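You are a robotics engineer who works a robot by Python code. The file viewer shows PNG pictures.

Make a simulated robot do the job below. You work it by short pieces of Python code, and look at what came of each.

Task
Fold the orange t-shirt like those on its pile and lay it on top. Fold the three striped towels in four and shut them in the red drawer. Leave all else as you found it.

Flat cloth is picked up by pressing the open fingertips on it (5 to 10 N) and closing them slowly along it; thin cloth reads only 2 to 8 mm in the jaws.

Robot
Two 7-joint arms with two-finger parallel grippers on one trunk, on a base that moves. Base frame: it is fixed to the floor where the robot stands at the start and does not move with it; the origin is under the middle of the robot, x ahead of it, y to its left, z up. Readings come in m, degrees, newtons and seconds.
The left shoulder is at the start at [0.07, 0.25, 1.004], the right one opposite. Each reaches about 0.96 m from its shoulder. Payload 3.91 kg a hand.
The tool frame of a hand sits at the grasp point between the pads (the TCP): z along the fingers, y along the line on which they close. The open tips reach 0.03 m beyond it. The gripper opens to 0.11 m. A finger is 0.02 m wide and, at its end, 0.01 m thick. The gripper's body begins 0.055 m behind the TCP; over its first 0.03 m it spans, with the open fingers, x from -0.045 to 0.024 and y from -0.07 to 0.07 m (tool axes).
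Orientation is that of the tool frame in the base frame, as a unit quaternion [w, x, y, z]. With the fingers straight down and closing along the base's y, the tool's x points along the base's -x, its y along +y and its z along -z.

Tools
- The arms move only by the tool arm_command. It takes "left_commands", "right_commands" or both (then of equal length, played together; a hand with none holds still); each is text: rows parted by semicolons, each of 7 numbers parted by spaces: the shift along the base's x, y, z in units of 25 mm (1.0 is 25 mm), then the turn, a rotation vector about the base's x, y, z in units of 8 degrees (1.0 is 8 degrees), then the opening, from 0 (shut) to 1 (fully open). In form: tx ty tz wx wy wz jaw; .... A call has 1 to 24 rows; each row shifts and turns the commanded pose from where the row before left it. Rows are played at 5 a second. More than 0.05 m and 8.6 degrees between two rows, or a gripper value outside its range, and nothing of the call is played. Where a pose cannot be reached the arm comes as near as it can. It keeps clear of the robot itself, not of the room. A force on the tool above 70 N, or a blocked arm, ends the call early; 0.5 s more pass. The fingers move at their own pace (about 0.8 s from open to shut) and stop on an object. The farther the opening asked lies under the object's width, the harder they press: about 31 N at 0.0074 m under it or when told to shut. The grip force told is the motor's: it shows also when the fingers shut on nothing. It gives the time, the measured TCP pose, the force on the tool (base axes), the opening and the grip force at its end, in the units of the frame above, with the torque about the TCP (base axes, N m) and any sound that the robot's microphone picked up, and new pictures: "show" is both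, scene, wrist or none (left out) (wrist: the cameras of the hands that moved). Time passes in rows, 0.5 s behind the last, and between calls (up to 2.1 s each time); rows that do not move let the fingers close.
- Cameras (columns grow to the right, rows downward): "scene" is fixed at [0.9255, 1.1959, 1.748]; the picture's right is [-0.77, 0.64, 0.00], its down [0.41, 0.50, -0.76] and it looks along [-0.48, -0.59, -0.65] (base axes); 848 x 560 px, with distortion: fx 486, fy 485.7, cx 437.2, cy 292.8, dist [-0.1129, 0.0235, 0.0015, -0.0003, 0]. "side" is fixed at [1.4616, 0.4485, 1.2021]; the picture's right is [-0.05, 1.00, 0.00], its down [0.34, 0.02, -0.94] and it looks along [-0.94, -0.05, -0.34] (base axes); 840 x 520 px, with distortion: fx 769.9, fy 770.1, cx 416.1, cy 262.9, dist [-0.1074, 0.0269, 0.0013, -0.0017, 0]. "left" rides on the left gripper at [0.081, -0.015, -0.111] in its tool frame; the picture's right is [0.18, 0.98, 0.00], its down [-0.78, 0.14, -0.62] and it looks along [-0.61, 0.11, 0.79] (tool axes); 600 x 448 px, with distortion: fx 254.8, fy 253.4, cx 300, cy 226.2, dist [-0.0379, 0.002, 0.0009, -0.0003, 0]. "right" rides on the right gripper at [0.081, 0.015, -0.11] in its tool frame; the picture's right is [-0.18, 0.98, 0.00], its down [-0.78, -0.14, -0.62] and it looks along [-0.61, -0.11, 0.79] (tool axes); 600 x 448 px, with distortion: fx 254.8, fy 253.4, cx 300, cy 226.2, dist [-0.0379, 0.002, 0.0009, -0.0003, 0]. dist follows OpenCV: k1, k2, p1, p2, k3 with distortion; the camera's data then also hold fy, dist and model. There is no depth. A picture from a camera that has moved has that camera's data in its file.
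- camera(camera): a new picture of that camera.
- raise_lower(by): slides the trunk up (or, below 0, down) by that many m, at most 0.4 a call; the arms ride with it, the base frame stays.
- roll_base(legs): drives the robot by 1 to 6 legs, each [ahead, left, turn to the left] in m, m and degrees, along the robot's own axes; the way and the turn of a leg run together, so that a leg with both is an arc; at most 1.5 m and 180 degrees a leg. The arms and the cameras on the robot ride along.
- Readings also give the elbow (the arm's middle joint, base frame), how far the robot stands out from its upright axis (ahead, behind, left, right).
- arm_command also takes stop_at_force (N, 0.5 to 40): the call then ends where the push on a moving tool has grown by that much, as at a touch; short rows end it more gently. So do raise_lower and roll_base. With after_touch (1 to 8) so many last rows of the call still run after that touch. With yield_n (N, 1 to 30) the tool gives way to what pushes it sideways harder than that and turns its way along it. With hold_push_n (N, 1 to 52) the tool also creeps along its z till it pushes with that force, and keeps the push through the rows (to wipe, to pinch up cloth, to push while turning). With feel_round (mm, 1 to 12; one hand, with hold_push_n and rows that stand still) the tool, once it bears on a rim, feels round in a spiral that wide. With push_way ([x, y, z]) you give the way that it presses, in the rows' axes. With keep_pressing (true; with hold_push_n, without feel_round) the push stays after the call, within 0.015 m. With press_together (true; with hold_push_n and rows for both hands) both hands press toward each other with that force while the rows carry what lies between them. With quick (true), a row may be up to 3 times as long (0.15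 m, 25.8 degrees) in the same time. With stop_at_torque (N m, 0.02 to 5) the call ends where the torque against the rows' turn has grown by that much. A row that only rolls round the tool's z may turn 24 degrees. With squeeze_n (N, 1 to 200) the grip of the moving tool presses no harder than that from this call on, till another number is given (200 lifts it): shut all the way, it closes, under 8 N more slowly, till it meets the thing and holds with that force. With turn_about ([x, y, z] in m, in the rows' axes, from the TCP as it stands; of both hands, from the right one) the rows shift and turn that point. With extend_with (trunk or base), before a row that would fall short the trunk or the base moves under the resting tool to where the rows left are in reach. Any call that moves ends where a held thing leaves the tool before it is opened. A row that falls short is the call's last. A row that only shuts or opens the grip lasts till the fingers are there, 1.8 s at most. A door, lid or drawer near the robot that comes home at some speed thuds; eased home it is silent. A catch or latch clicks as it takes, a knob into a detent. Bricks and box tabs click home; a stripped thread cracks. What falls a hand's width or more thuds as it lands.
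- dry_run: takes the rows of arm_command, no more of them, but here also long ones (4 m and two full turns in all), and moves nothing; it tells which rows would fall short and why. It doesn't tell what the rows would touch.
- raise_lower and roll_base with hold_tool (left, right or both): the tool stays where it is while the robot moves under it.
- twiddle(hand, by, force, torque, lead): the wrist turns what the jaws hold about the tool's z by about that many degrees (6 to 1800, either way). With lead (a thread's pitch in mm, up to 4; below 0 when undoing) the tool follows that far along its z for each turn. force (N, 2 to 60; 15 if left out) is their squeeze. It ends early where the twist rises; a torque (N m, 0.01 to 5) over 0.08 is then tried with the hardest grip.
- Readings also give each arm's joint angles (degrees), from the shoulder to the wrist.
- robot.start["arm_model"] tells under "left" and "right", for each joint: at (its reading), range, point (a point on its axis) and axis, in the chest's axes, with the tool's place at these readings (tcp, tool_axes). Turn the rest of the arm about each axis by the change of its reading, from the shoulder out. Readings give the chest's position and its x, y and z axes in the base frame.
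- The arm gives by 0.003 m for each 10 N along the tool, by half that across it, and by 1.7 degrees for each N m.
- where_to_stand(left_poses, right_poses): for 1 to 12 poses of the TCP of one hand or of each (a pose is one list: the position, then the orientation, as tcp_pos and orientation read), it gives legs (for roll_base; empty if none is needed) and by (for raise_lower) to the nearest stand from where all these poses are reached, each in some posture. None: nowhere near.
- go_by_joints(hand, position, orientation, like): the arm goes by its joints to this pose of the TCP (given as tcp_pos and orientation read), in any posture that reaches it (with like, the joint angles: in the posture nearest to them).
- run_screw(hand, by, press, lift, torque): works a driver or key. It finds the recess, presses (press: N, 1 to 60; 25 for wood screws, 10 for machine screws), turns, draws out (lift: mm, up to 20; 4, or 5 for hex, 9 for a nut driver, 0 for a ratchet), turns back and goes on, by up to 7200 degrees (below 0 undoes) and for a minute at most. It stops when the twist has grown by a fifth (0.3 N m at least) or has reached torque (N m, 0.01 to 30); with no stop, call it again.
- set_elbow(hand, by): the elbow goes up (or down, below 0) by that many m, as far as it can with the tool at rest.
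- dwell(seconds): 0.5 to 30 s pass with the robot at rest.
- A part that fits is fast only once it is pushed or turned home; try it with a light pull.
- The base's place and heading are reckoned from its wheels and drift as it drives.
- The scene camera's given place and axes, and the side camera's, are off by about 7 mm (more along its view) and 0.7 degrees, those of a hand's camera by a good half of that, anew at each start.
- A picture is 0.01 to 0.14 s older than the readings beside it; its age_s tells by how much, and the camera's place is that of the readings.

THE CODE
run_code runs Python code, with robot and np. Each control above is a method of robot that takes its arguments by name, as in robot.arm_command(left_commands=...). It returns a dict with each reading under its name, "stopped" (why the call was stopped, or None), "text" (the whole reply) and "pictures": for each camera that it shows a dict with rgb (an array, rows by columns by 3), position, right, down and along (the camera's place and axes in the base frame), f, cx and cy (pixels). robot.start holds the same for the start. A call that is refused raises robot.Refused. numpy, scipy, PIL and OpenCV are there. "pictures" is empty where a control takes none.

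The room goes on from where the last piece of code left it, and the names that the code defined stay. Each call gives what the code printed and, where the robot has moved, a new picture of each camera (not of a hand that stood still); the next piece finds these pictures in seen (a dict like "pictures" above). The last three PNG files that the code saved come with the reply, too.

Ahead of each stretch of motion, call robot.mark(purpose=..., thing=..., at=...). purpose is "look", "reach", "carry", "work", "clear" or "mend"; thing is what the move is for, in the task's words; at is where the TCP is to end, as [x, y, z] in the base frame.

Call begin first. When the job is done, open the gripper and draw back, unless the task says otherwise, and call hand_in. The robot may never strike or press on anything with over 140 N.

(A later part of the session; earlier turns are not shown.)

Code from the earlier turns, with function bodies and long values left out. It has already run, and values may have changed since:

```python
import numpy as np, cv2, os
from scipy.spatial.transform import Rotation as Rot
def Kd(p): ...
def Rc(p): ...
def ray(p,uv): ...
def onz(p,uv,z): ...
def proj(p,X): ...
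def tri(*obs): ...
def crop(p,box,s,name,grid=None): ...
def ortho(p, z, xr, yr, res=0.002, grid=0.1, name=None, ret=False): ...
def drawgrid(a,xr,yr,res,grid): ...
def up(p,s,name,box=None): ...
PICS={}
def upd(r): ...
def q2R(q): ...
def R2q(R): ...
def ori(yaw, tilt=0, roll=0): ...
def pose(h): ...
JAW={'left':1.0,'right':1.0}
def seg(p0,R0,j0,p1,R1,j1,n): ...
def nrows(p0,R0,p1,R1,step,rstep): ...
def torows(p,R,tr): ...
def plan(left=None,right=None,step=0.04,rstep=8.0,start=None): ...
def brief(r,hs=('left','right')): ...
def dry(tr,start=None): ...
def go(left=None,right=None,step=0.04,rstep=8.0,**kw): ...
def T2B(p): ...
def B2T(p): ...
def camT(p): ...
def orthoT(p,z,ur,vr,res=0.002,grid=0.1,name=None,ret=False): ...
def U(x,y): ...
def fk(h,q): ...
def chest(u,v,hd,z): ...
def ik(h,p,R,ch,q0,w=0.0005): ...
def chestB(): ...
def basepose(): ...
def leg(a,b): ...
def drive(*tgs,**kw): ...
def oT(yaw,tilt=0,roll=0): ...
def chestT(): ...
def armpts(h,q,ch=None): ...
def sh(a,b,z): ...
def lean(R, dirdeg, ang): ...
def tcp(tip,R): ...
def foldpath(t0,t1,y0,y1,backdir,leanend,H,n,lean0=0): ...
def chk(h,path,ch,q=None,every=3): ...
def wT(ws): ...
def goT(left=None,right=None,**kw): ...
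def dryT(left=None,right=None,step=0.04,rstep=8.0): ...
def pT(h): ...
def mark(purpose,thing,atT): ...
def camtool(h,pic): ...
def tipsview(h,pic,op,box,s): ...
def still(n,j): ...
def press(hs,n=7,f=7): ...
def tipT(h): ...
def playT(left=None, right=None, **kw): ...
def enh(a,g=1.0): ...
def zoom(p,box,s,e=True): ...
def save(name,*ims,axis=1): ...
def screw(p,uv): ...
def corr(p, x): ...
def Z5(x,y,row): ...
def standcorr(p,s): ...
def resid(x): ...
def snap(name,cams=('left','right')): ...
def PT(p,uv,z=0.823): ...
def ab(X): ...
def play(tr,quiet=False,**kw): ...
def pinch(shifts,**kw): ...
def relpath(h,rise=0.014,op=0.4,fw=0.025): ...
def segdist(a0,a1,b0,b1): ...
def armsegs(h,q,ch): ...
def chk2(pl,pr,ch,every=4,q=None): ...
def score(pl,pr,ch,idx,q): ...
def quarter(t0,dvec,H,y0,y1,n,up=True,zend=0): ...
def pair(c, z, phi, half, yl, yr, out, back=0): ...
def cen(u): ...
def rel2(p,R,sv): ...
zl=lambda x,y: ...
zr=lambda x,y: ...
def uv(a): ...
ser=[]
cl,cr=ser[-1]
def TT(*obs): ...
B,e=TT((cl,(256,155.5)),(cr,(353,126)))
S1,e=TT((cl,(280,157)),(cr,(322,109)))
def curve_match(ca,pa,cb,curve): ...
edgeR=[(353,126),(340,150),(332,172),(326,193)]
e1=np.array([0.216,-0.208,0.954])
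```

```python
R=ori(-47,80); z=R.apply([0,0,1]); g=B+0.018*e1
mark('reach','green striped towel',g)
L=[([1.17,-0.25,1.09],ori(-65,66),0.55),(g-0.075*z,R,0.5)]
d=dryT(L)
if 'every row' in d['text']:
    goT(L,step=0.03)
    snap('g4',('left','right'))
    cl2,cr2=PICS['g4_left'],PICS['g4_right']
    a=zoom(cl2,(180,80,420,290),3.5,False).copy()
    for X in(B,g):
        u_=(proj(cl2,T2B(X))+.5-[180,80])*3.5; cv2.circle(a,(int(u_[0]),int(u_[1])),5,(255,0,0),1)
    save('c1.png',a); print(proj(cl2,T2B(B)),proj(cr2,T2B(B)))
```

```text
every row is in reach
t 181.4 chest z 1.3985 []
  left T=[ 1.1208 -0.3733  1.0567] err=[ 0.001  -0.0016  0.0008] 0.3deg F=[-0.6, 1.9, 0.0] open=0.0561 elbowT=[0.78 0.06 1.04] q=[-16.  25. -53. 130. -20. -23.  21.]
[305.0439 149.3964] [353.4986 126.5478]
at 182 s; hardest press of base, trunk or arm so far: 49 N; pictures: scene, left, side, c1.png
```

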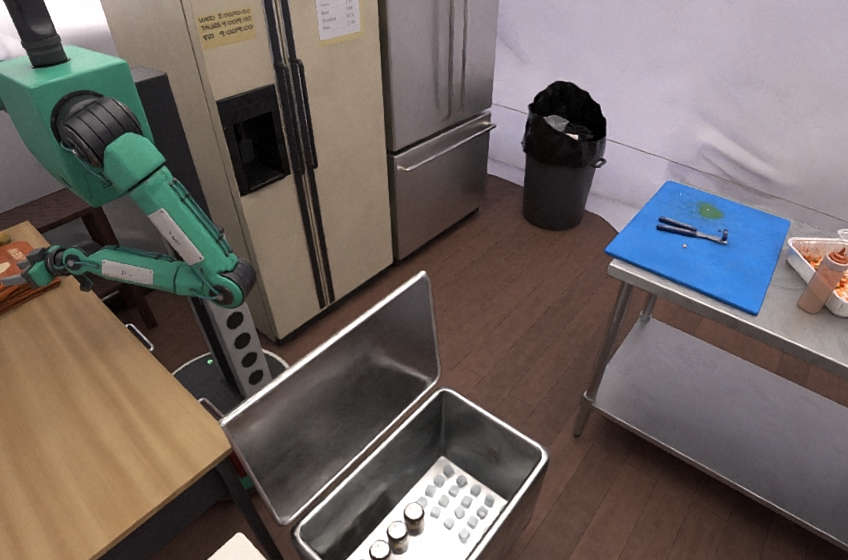

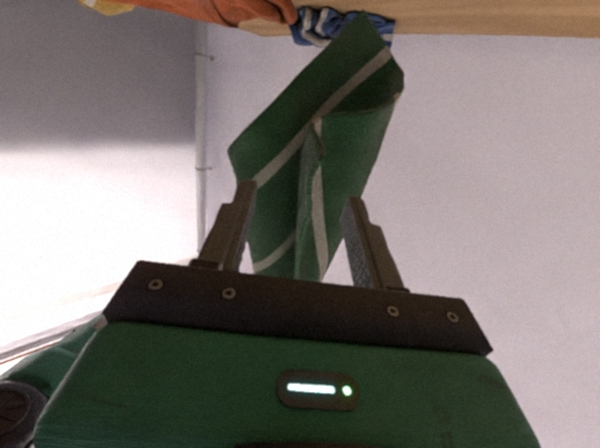

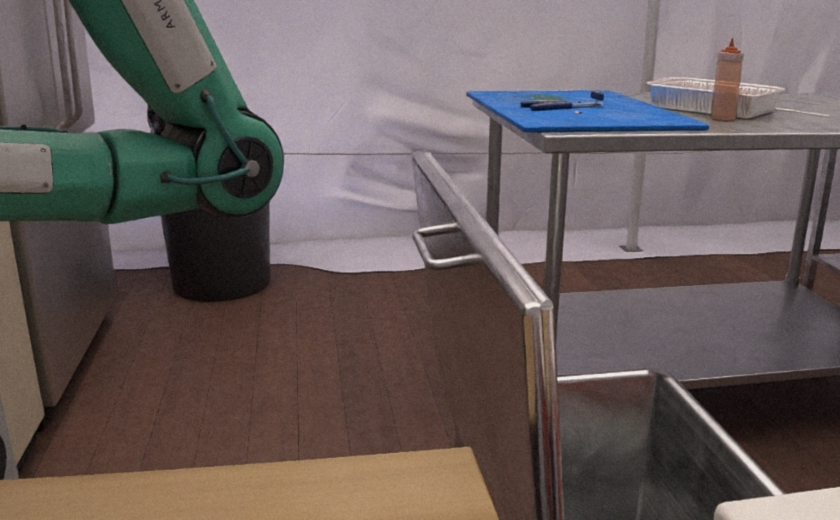

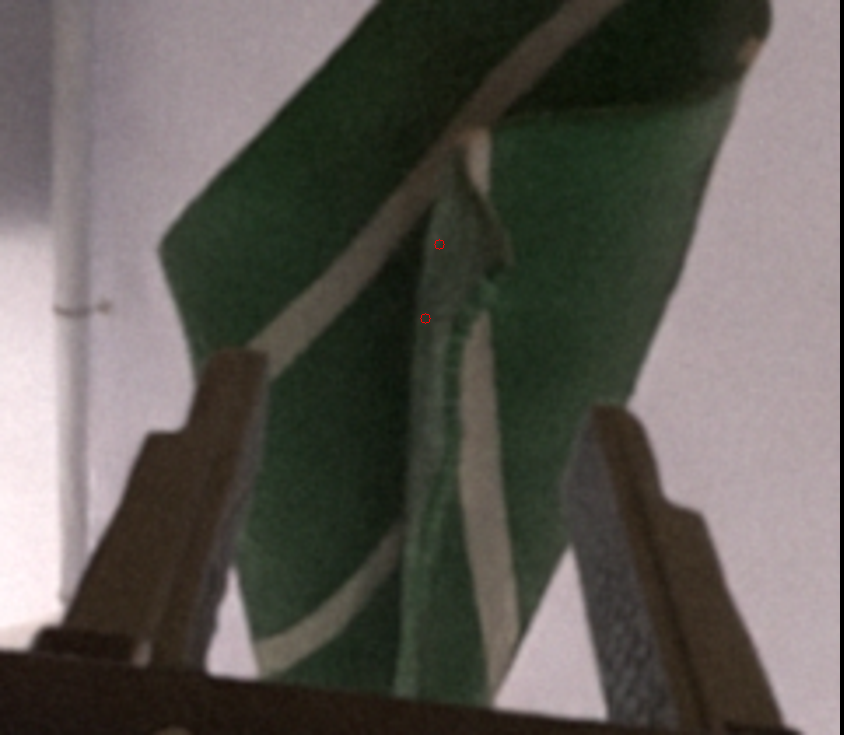

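```python
snap('g4',('left','right')); cl2,cr2=PICS['g4_left'],PICS['g4_right']
crop(cl2,(270,100,360,230),6,'c1.png',10); crop(cr2,(290,85,390,205),6,'c2.png',10)
```

```text
at 184 s; hardest press of base, trunk or arm so far: 49 N; pictures: c1.png, c2.png
```

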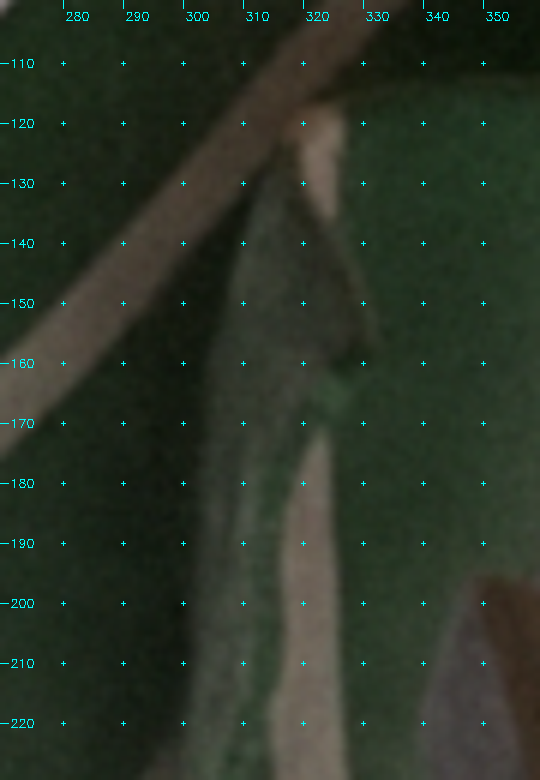

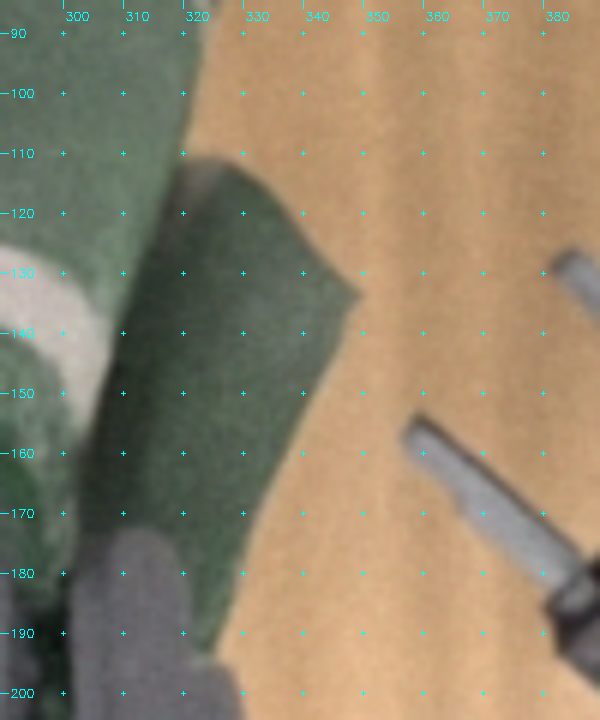

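```python
B2,e=TT((cl2,(332,157)),(cr2,(349.5,133.5))); print(B2,e)
Bm=(B+B2)/2; g=Bm+0.019*e1+0.002*z
goT([(g-0.035*z,R,0.6),(g,R,0.6)],step=0.02,quiet=True)
snap('g5',('left','right'))
r=upd(robot.arm_command(left_commands='; '.join(f'0 0 0 0 0 0 {j}' for j in(0.4,0.2,0,0,0)))); JAW['left']=0.; brief(r,('left',))
snap('g6',('left','right'))
save('c1.png',zoom(PICS['g5_left'],(200,100,400,290),3),zoom(PICS['g6_left'],(200,100,400,290),3))
save('c2.png',zoom(PICS['g5_right'],(290,85,420,205),4),zoom(PICS['g6_right'],(290,85,420,205),4))
```

```text
[ 1.1768 -0.408   1.0268] [0.0024, 0.0024]
t=187.6 stopped=None
  left: p=[1.2369, -0.1856, 1.0442] F=[-0.9, 1.7, -0.4] open=0.0032 grip=30.8 elbow=[0.8221, 0.18, 1.014] q=[-6.0, 17.5, -55.1, 121.1, -15.5, -24.9, 20.5]
at 188 s; hardest press of base, trunk or arm so far: 49 N; pictures: scene, left, side, c1.png, c2.png
```

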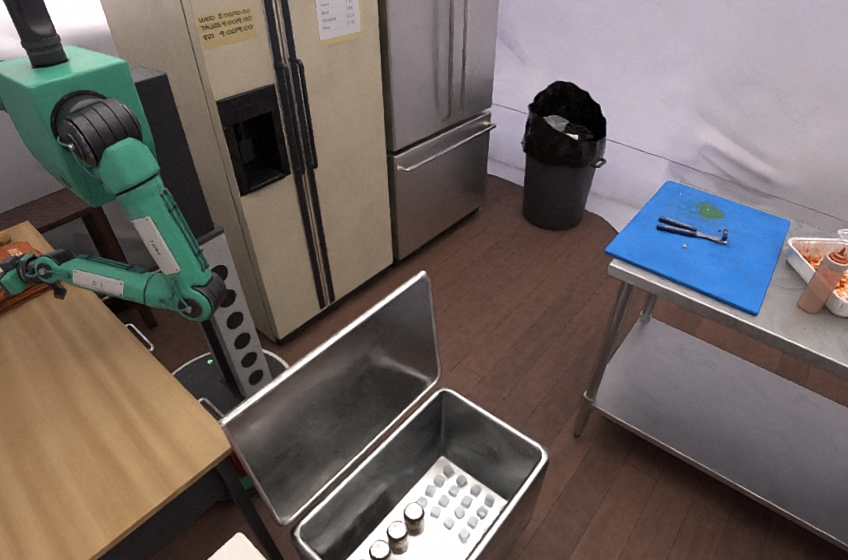

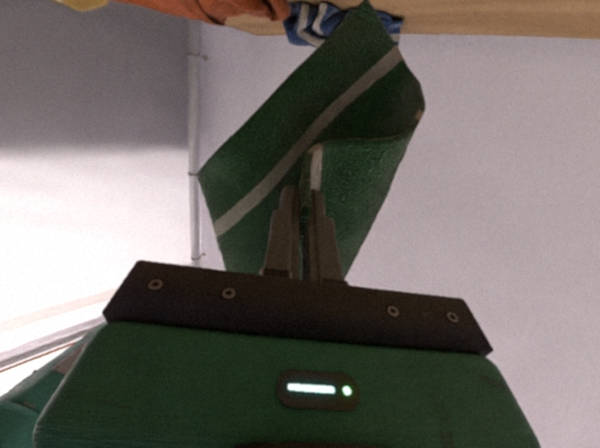

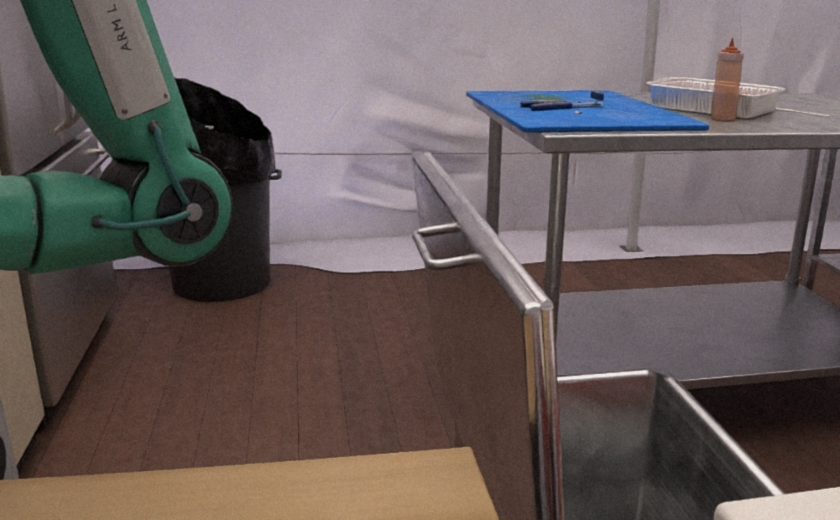

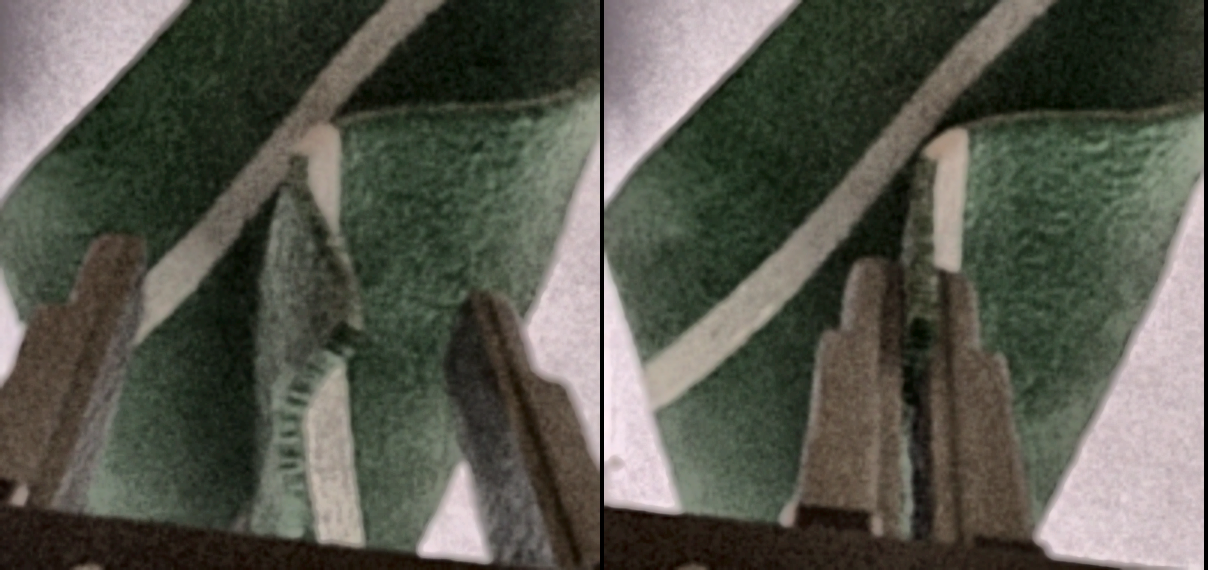

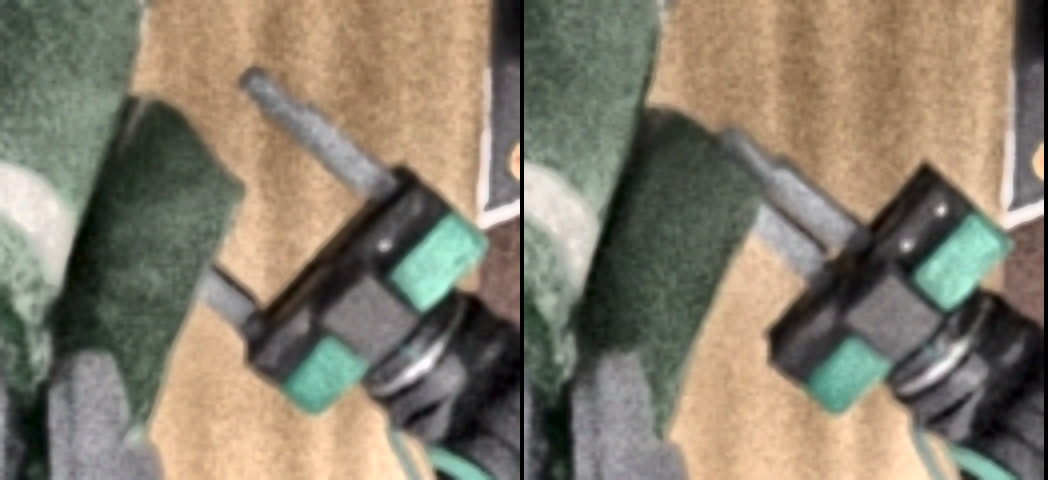

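```python
tl=tipT('left'); trr=tipT('right'); D=np.linalg.norm(tl-trr); print(tl,trr,D)
def spread(tl,trr,RL0,RR0,cA,zA,D1,n=16,RL1=ori(-90,10),RR1=ori(90,10)):
    d=tl-trr; ph0=np.arcsin(-d[2]/np.linalg.norm(d)); az0=np.arctan2(d[1],d[0]); D0=np.linalg.norm(d); L=[];Rr=[]
    for k in range(1,n+1):
        s=k/n; ph=ph0*(1-s); az=az0+(np.pi/2-az0)*min(1,s*1.6); Dk=D0+(D1-D0)*s-0.015*np.sin(np.pi*s)
        A=trr+(np.r_[cA,zA]-trr)*np.array([s,s,s*s]); Bp=A+Dk*np.array([np.cos(ph)*np.cos(az),np.cos(ph)*np.sin(az),-np.sin(ph)])
        RL=Rot.from_rotvec((RL1*RL0.inv()).as_rotvec()*s)*RL0; RR=Rot.from_rotvec((RR1*RR0.inv()).as_rotvec()*s)*RR0
        L.append((tcp(Bp,RL),RL,0)); Rr.append((tcp(A,RR),RR,0))
    return L,Rr
L,Rr=spread(tl,trr,pT('left')[1],pT('right')[1],(1.22,-0.47),1.30,0.335,22)
chk2(L,Rr,chestT(),4)
mark('work','green striped towel',L[-1][0])
d=dryT(L,Rr)
if 'every row' in d['text']:
    playT(L,Rr)
    snap('g7',('left','right','scene'))
```

```text
[ 1.1981 -0.4419  1.0388] [ 1.2584 -0.5011  1.3835] 0.35490001961571727
0 L 0.0 0 [ -4.  22. -57. 126. -12. -30.  20.] [0.86 0.05 1.02] R 0.0 0 [ 113.   46.  -82.  119.  116. -103.  -11.] [ 1.17 -0.85  1.51] gap 0.322 ('body', 'fingers')
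4 L 0.0 0 [  7.  39. -58. 142.   8. -47.  16.] [0.92 0.15 1.08] R 0.0 0 [ 112.   46.  -82.  120.  117. -101.  -10.] [ 1.17 -0.85  1.51] gap 0.313 ('body', 'fingers')
8 L 0.024 5 [ 37.  57. -65. 142.  48. -46.   8.] [1.01 0.24 1.22] R 0.0 0 [111.  47. -82. 122. 116. -98.  -9.] [ 1.17 -0.86  1.5 ] gap 0.305 ('body', 'fingers')
12 L 0.0 0 [ 53.  61. -59. 141.  73. -63.  -2.] [1.03 0.26 1.29] R 0.0 0 [110.  48. -82. 125. 115. -95.  -8.] [ 1.17 -0.86  1.5 ] gap 0.297 ('body', 'fingers')
16 L 0.0 0 [ 66.  59. -56. 136.  91. -82. -11.] [1.06 0.26 1.32] R 0.0 0 [108.  49. -83. 127. 113. -92.  -7.] [ 1.17 -0.87  1.49] gap 0.298 ('body', 'body')
20 L 0.0 0 [ 78.  54. -56. 131. 102. -99. -13.] [1.11 0.24 1.36] R 0.0 0 [105.  50. -84. 130. 110. -88.  -6.] [ 1.17 -0.87  1.47] gap 0.29 ('body', 'body')
21 L 0.0 0 [  80.   52.  -57.  130.  105. -103.  -13.] [1.12 0.23 1.37] R 0.0 0 [104.  50. -84. 131. 109. -87.  -5.] [ 1.17 -0.87  1.47] gap 0.288 ('body', 'body')
left hand would fall short: row 6, 7, 8, 9, 10, 11, 12, 15, 16, 17 (row 6: joint 4 at its end (1 is at the shoulder); short by 0.005 m and 1.0 degrees; another posture of the arm reaches the last pose; with extend_with the robot looks for a place from which the rows are in reach)
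at 189 s; hardest press of base, trunk or arm so far: 49 N; pictures: scene, side
```

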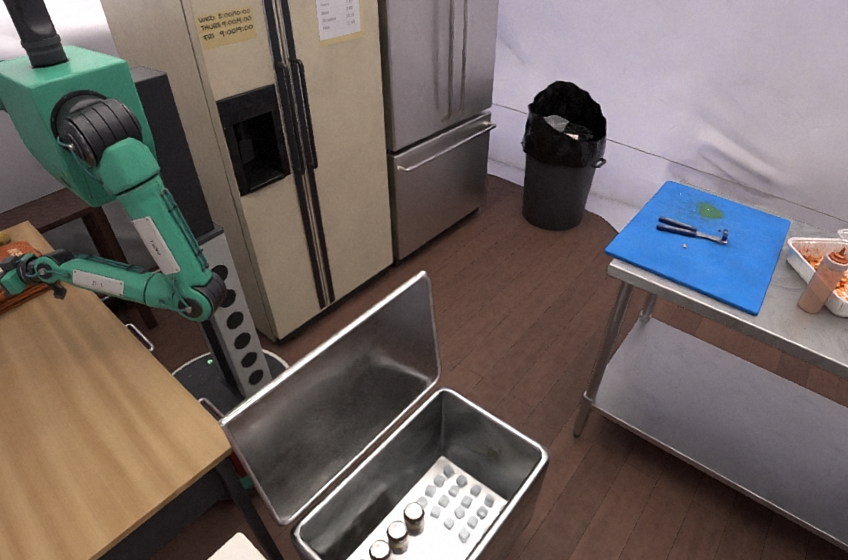

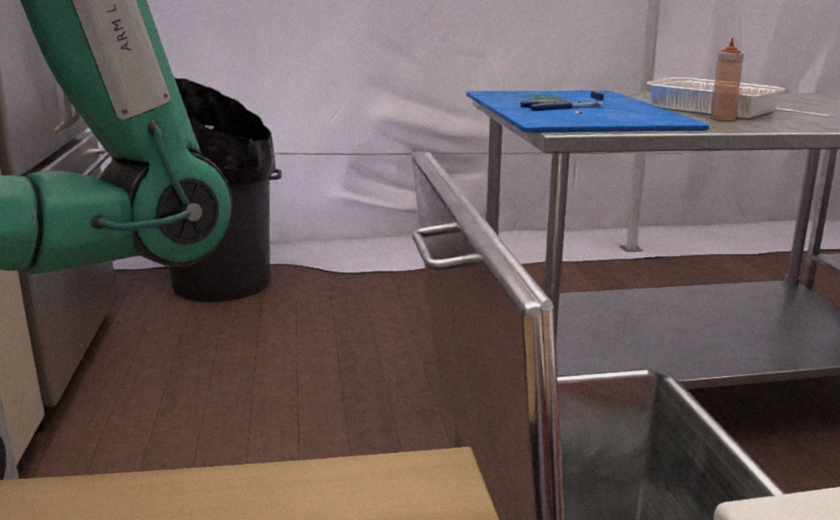

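```python
def spread(tl,trr,RL0,RR0,cA,zA,D1,n=16,RL1=ori(-90,10),RR1=ori(90,10)):
    d=tl-trr; ph0=np.arcsin(-d[2]/np.linalg.norm(d)); az0=np.arctan2(d[1],d[0]); D0=np.linalg.norm(d); L=[];Rr=[]
    for k in range(1,n+1):
        s=k/n; f=1-(1-min(1,s*2.2))**2; ph=ph0*(1-s); az=az0+(np.pi/2-az0)*f; Dk=D0+(D1-D0)*s-0.015*np.sin(np.pi*s)
        A=trr+(np.r_[cA,zA]-trr)*np.array([f,s,s*s]); Bp=A+Dk*np.array([np.cos(ph)*np.cos(az),np.cos(ph)*np.sin(az),-np.sin(ph)])
        g=1-(1-s)**1.3
        RL=Rot.from_rotvec((RL1*RL0.inv()).as_rotvec()*g)*RL0; RR=Rot.from_rotvec((RR1*RR0.inv()).as_rotvec()*s)*RR0
        L.append((tcp(Bp,RL),RL,0)); Rr.append((tcp(A,RR),RR,0))
    return L,Rr
L,Rr=spread(tl,trr,pT('left')[1],pT('right')[1],(1.28,-0.47),1.30,0.335,22)
d=dryT(L,Rr)
if 'every row' in d['text']:
    playT(L,Rr)
    snap('g7',('left','right','scene'))
```

```text
every row is in reach
t 193.5 chest z 1.3974 []
  left T=[ 1.2796 -0.1287  1.3295] err=[-0.0006  0.001  -0.    ] 0.4deg F=[0.3, -0.1, -0.5] open=0.0031 elbowT=[1.14 0.22 1.37] q=[  82.   49.  -60.  120.  102. -103.  -20.]
  right T=[ 1.28   -0.4745  1.3299] err=[-0.0001  0.0007  0.0004] 0.7deg F=[-0.2, 0.6, -0.2] open=0.0044 elbowT=[ 1.18 -0.86  1.46] q=[103.  48. -85. 122. 107. -88. -12.]
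at 194 s; hardest press of base, trunk or arm so far: 49 N; pictures: scene, right, left, side
```

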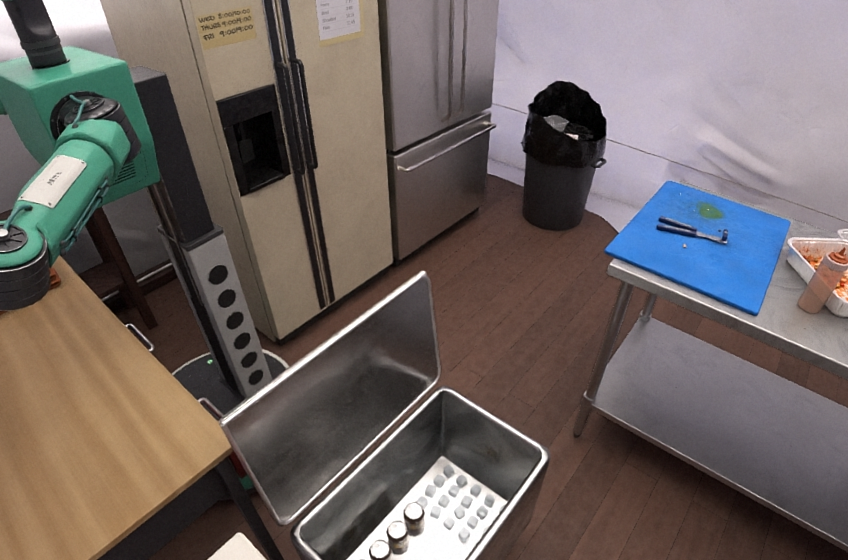

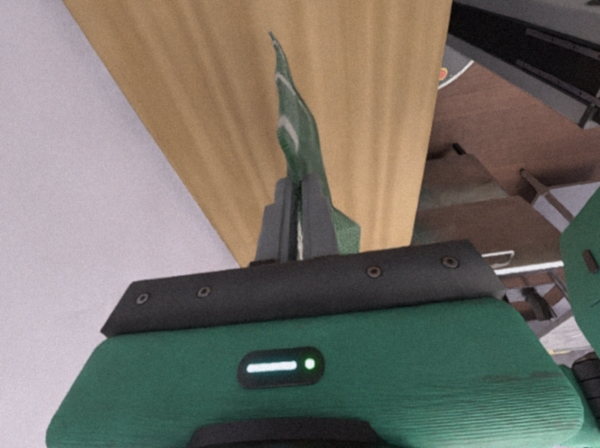

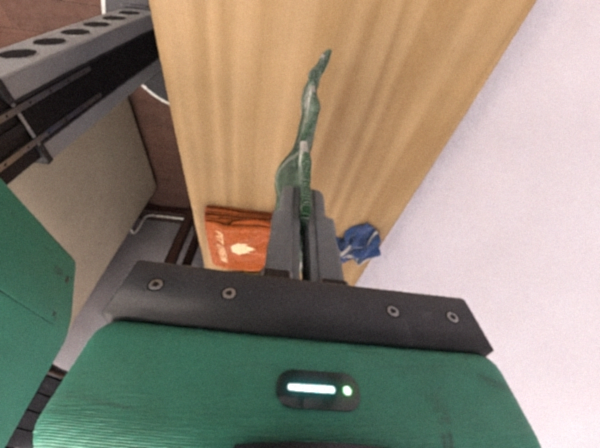

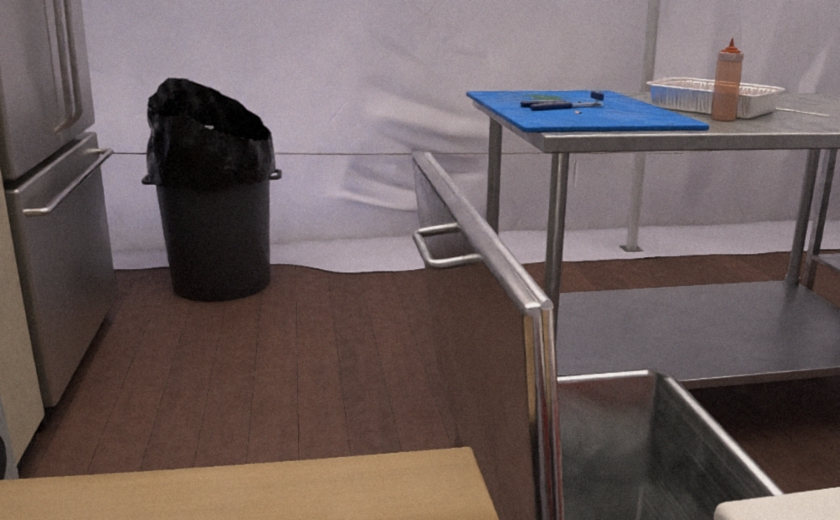

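```python
snap('g7',('left','right')); cl,cr=PICS['g7_left'],PICS['g7_right']
crop(cl,(250,30,370,280),3.6,'c1.png',10); crop(cr,(250,20,380,270),3.6,'c2.png',10)
```

```text
at 196 s; hardest press of base, trunk or arm so far: 49 N; pictures: c1.png, c2.png
```

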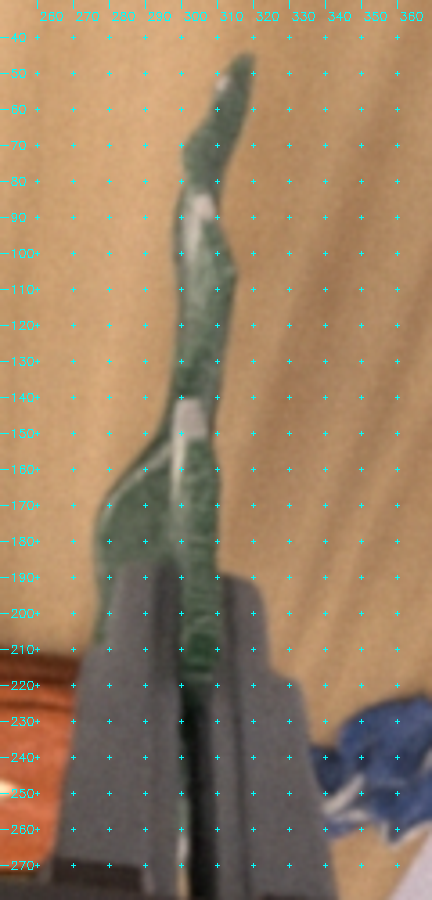

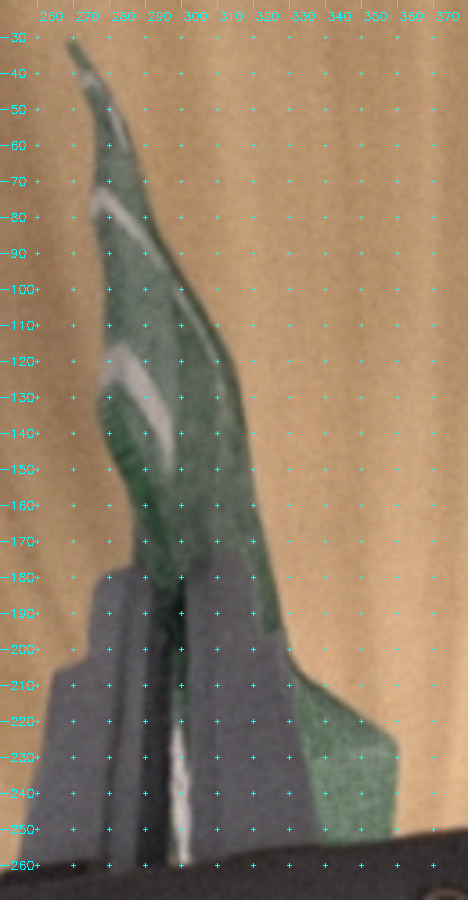

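```python
print(TT((cl,(319,45)),(cr,(360,226))),tipT('left'),tipT('right'))
ct=camT(cr)
for uvp in[(268,31),(274,42),(277,76),(281,123)]:
    v=ray(ct,uvp);o=ct['position']; print(uvp,[ (o+v*(vv-o[1])/v[1]).round(3) for vv in(-0.50,-0.49)],onz(ct,uvp,1.0))
ct=camT(cl)
for uvp in[(319,45),(311,53),(306,87),(303,146)]:
    v=ray(ct,uvp);o=ct['position']; print(uvp,[ (o+v*(vv-o[1])/v[1]).round(3) for vv in(-0.11,-0.12)],onz(ct,uvp,1.0))
```

```text
(array([ 1.2444, -0.1127,  1.034 ]), [0.0471, 0.0471]) [ 1.2795 -0.134   1.3   ] [ 1.2803 -0.4694  1.3003]
(268, 31) [array([ 1.317, -0.5  ,  0.936]), array([ 1.324, -0.49 ,  0.866])] [ 1.3098 -0.5093  1.    ]
(274, 42) [array([ 1.302, -0.5  ,  1.027]), array([ 1.308, -0.49 ,  0.97 ])] [ 1.305  -0.4953  1.    ]
(277, 76) [array([ 1.292, -0.5  ,  1.172]), array([ 1.296, -0.49 ,  1.137])] [ 1.3116 -0.4518  1.    ]
(281, 123) [array([ 1.285, -0.5  ,  1.269]), array([ 1.288, -0.49 ,  1.247])] [ 1.323  -0.3785  1.    ]
(319, 45) [array([ 1.292, -0.11 ,  1.01 ]), array([ 1.295, -0.12 ,  0.961])] [ 1.293 -0.112  1.   ]
(311, 53) [array([ 1.282, -0.11 ,  1.059]), array([ 1.283, -0.12 ,  1.016])] [ 1.284  -0.1236  1.    ]
(306, 87) [array([ 1.278, -0.11 ,  1.176]), array([ 1.279, -0.12 ,  1.146])] [ 1.2856 -0.1701  1.    ]
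(303, 146) [array([ 1.278, -0.11 ,  1.277]), array([ 1.28, -0.12,  1.26])] [ 1.2991 -0.2718  1.    ]
at 196 s; hardest press of base, trunk or arm so far: 49 N; pictures: none, as the robot has not moved
```

```python
def two(u,z,D,vc=-0.30,yl=-90,yr=90,inl=10,inr=10,bl=0,br=0,du=0):
    RL=lean(ori(yl,inl),0,bl); RR=lean(ori(yr,inr),0,br)
    return (tcp([u+du,vc+D/2,z],RL),RL,0),(tcp([u-du,vc-D/2,z],RR),RR,0)
mark('work','green striped towel',[1.40,-0.476,0.97])
A=[two(1.19,1.30,0.350)]
goT([a[0] for a in A],[a[1] for a in A],step=0.015)
r=upd(robot.raise_lower(by=-0.16))
A=[two(1.215,1.118,0.351),two(1.25,1.09,0.351),two(1.32,1.025,0.351),two(1.40,0.95,0.351)]
L=[a[0] for a in A];Rr=[a[1] for a in A]
d=dryT(L,Rr)
if 'every row' in d['text']:
    goT(L,Rr,step=0.022)
    snap('g8',('left','right','scene'))
    save('c1.png',orthoT(PICS['g8_left'],0.823,(1.1,1.5),(-0.6,0.0),0.001,0.05),orthoT(PICS['g8_right'],0.823,(1.1,1.5),(-0.6,0.0),0.001,0.05))
    orthoT(PICS['g8_scene'],0.823,(1.1,1.5),(-0.6,0.0),0.001,0.05,'c2.png')
```

```text
t 198.6 chest z 1.3981 []
  left T=[ 1.1895 -0.1208  1.3295] err=[-0.0003 -0.0011 -0.    ] 0.3deg F=[0.4, -0.1, -0.5] open=0.0031 elbowT=[1.1  0.24 1.37] q=[  82.   56.  -57.  135.  108. -102.  -10.]
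  right T=[ 1.1894 -0.481   1.3293] err=[-0.0005 -0.0009 -0.0002] 0.1deg F=[0.6, 0.2, -0.3] open=0.0044 elbowT=[ 1.15 -0.88  1.47] q=[105.  52. -82. 137. 111. -86.  -2.]
every row is in reach
t 205.7 chest z 1.2396 []
  left T=[ 1.3995 -0.1188  0.9786] err=[-0.0006  0.0004 -0.0009] 0.5deg F=[0.2, -0.4, -0.6] open=0.0031 elbowT=[1.15 0.19 1.13] q=[ 68.  43. -70. 100.  81. -89. -39.]
  right T=[ 1.4007 -0.4804  0.9796] err=[0.0006 0.0005 0.0001] 0.4deg F=[-0.1, 0.8, -0.2] open=0.0044 elbowT=[ 1.21 -0.83  1.21] q=[ 86.  43. -95. 102.  90. -74. -29.]
at 206 s; hardest press of base, trunk or arm so far: 49 N; pictures: scene, right, left, side, c1.png, c2.png
```

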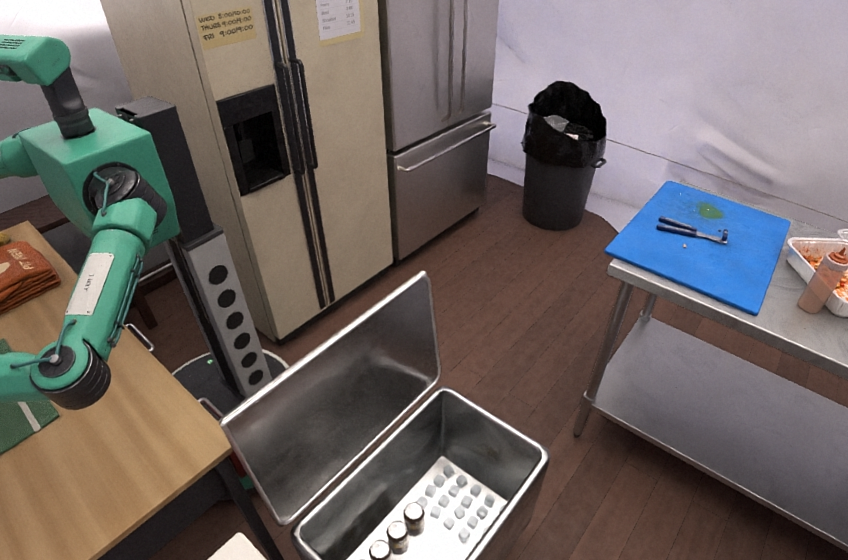

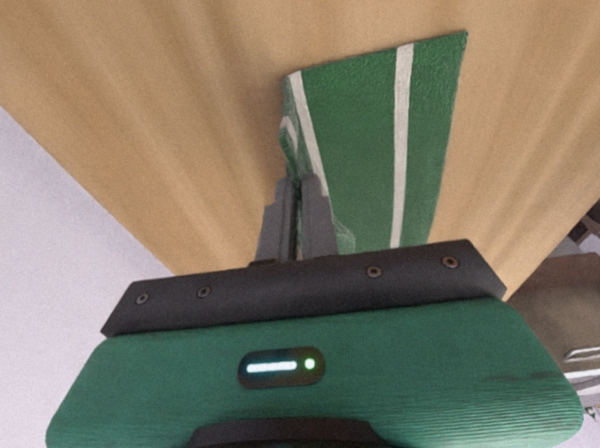

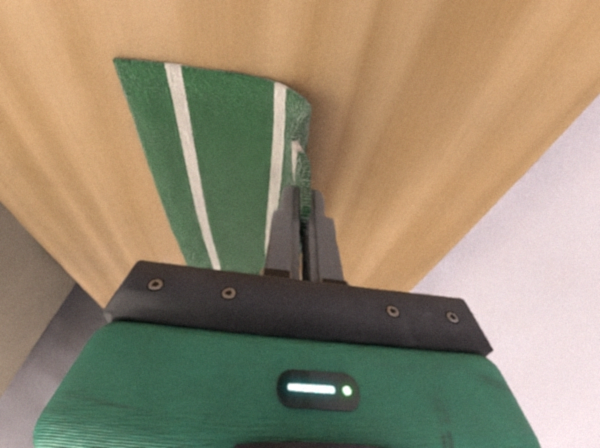

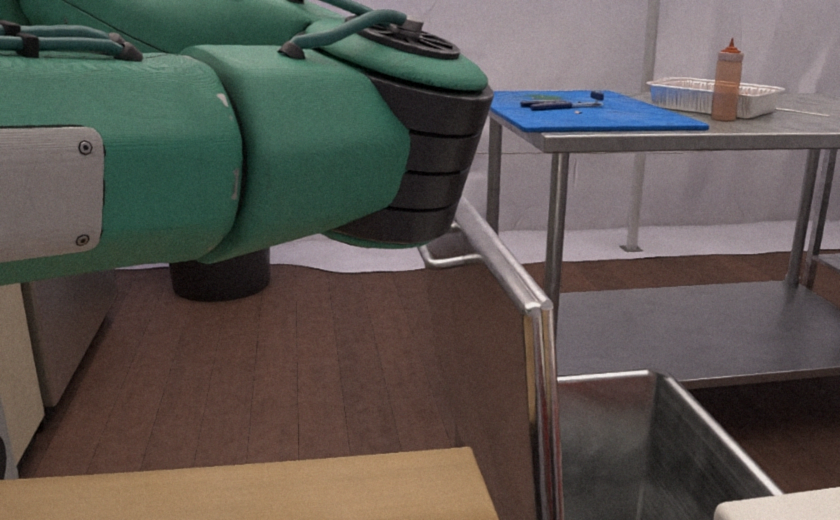

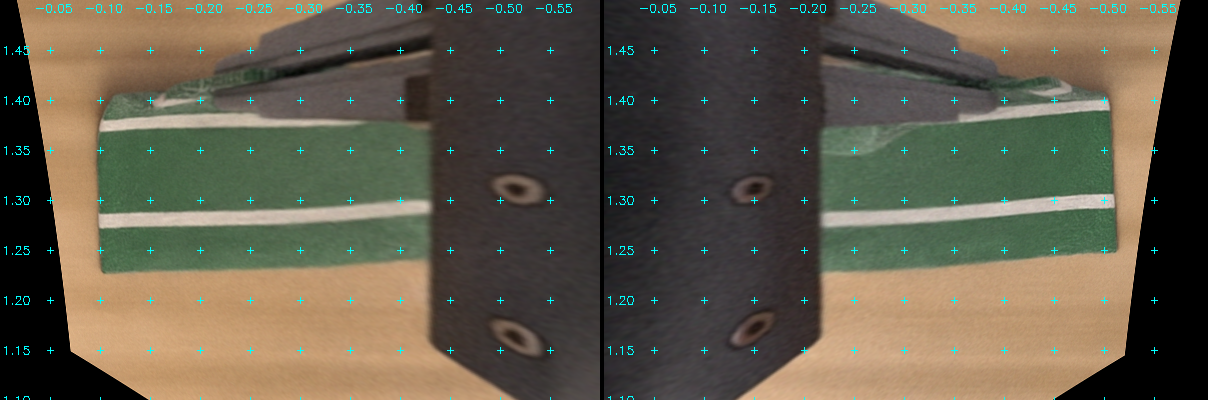

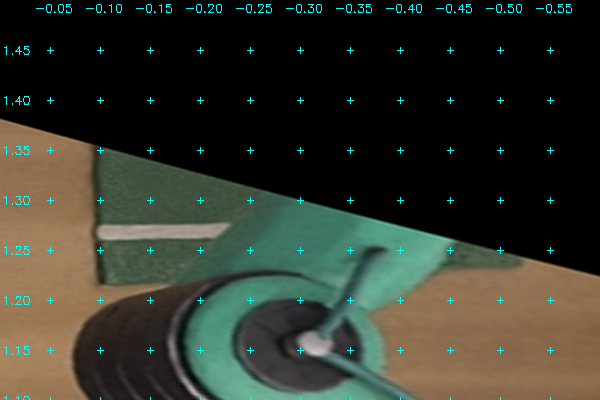

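```python
def backfold(tl,trr,el,er,n=12,H=0.035):
    L=[];Rr=[]
    for k in range(1,n+1):
        s=k/n; f=np.sin(np.pi/2*s); g=1-np.cos(np.pi/2*s); g=0.45*s+0.55*g
        RL=lean(ori(-90,10*(1-s)+4*s),0,40*s); RR=lean(ori(90+42*s,10*(1-s)),45,14*s)
        a=tl+(el-tl)*np.array([f,s,g]); b=trr+(er-trr)*np.array([f,s,g])
        L.append((tcp(a,RL),RL,0)); Rr.append((tcp(b,RR),RR,0))
    return L,Rr
L,Rr=backfold(tipT('left'),tipT('right'),np.array([1.263,-0.124,0.838]),np.array([1.281,-0.481,0.832]))
mark('work','green striped towel',Rr[-1][0])
d=dryT(L,Rr)
if 'every row' in d['text']:
    playT(L,Rr)
    snap('g9',('left','right','scene'))
    save('c1.png',zoom(PICS['g9_left'],(170,30,470,290),2.2),zoom(PICS['g9_right'],(150,30,450,290),2.2))
```

```text
every row is in reach
t 209.4 chest z 1.2385 []
  left T=[ 1.2453 -0.1212  0.8611] err=[0.0013 0.001  0.0002] 0.6deg F=[-0.8, 1.9, -0.8] open=0.0031 elbowT=[1.02 0.24 1.06] q=[ 41.  57. -83. 134.   7. -72.  -6.]
  right T=[ 1.2751 -0.4858  0.8612] err=[-0.0008  0.0002  0.0001] 0.4deg F=[0.2, 0.9, 0.2] open=0.0044 elbowT=[ 1.17 -0.86  1.16] q=[  75.   49. -107.  123.   56.  -62.  -46.]
at 209 s; hardest press of base, trunk or arm so far: 49 N; pictures: scene, right, left, side, c1.png
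```

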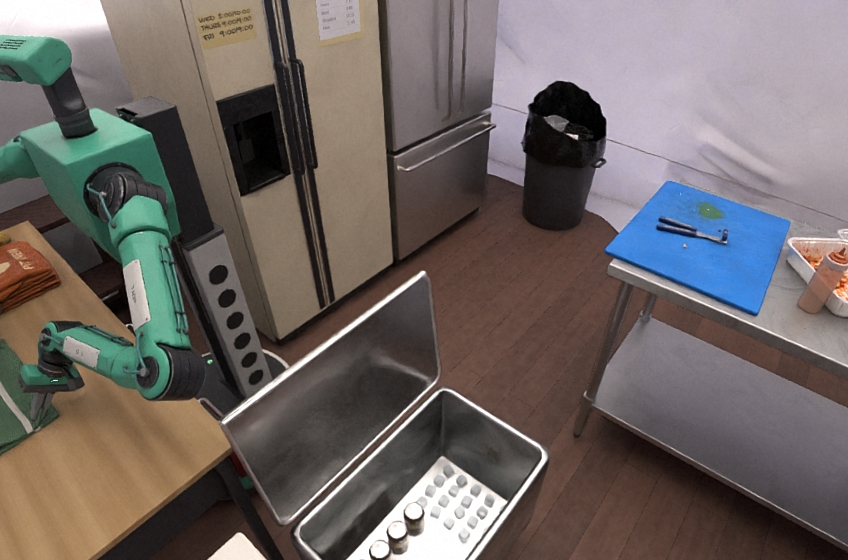

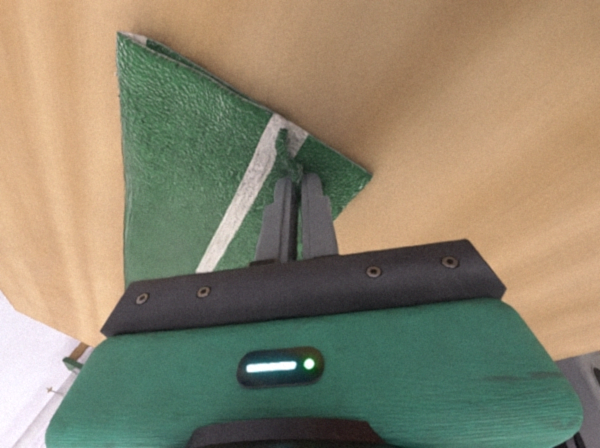

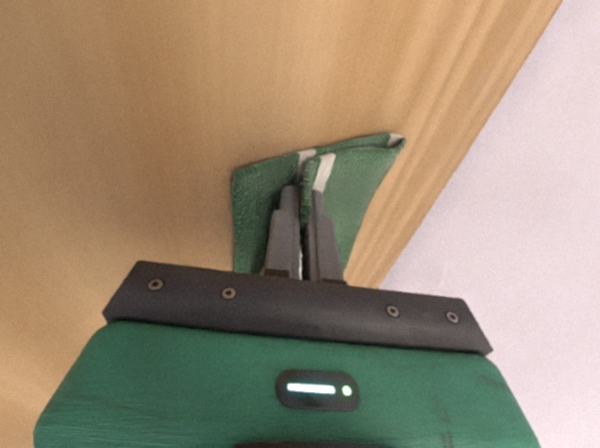

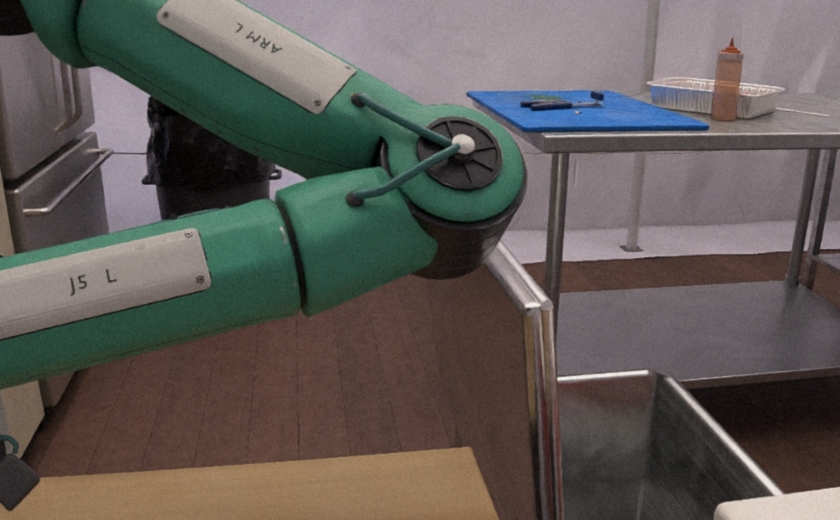

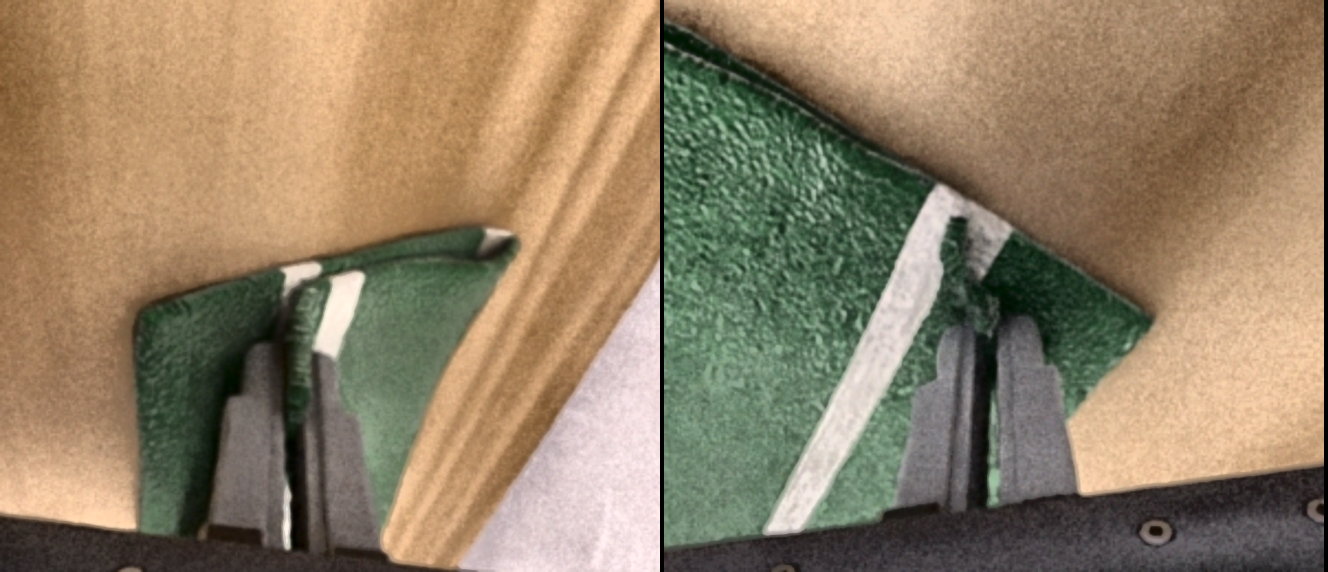

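```python
pL,RL=pT('left'); pR,RR=pT('right'); od=uv(225)
mark('clear','green striped towel',[1.27,-0.46,0.98])
L=[(pL+[-0.005,0,0],RL,0),(pL+[-0.009,0,0.001],RL,0.12),(pL+[-0.02,0,0.002],RL,0.17),(pL+[-0.036,0,0.006],RL,0.19),(pL+[-0.055,0,0.025],RL,0.22),([1.20,-0.12,0.99],ori(-80,5),0.5)]
Rr=[(pR+[-0.004,0,0],RR,0),(pR+np.r_[od*0.006+[-.004,0],0.001],RR,0.14),(pR+np.r_[od*0.014+[-.004,0],0.003],RR,0.27),(pR+np.r_[od*0.022+[-.004,0],0.007],RR,0.36),(pR+np.r_[od*0.028+[-.004,0],0.03],RR,0.4),([1.29,-0.45,0.99],ori(85,5),0.5)]
d=dryT(L,Rr)
if 'every row' in d['text']:
    goT(L,Rr,step=0.03)
    snap('g10',('left','right','scene'))
    save('c1.png',orthoT(PICS['g10_left'],0.826,(1.15,1.45),(-0.55,-0.05),0.0008,0.05),orthoT(PICS['g10_right'],0.826,(1.15,1.45),(-0.55,-0.05),0.0008,0.05))
```

```text
every row is in reach
t 212.6 chest z 1.2389 []
  left T=[ 1.1999 -0.121   0.9897] err=[ 0.     -0.001  -0.0003] 0.2deg F=[0.2, -0.4, -0.3] open=0.0546 elbowT=[1.07 0.24 1.12] q=[ 59.  55. -67. 136.  76. -95.  -6.]
  right T=[ 1.2905 -0.4494  0.9893] err=[ 0.0004  0.0007 -0.0007] 0.7deg F=[-0.2, 0.7, 0.1] open=0.0559 elbowT=[ 1.21 -0.83  1.21] q=[ 85.  42. -94. 121.  84. -80.  -4.]
at 213 s; hardest press of base, trunk or arm so far: 49 N; pictures: scene, right, left, side, c1.png
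```

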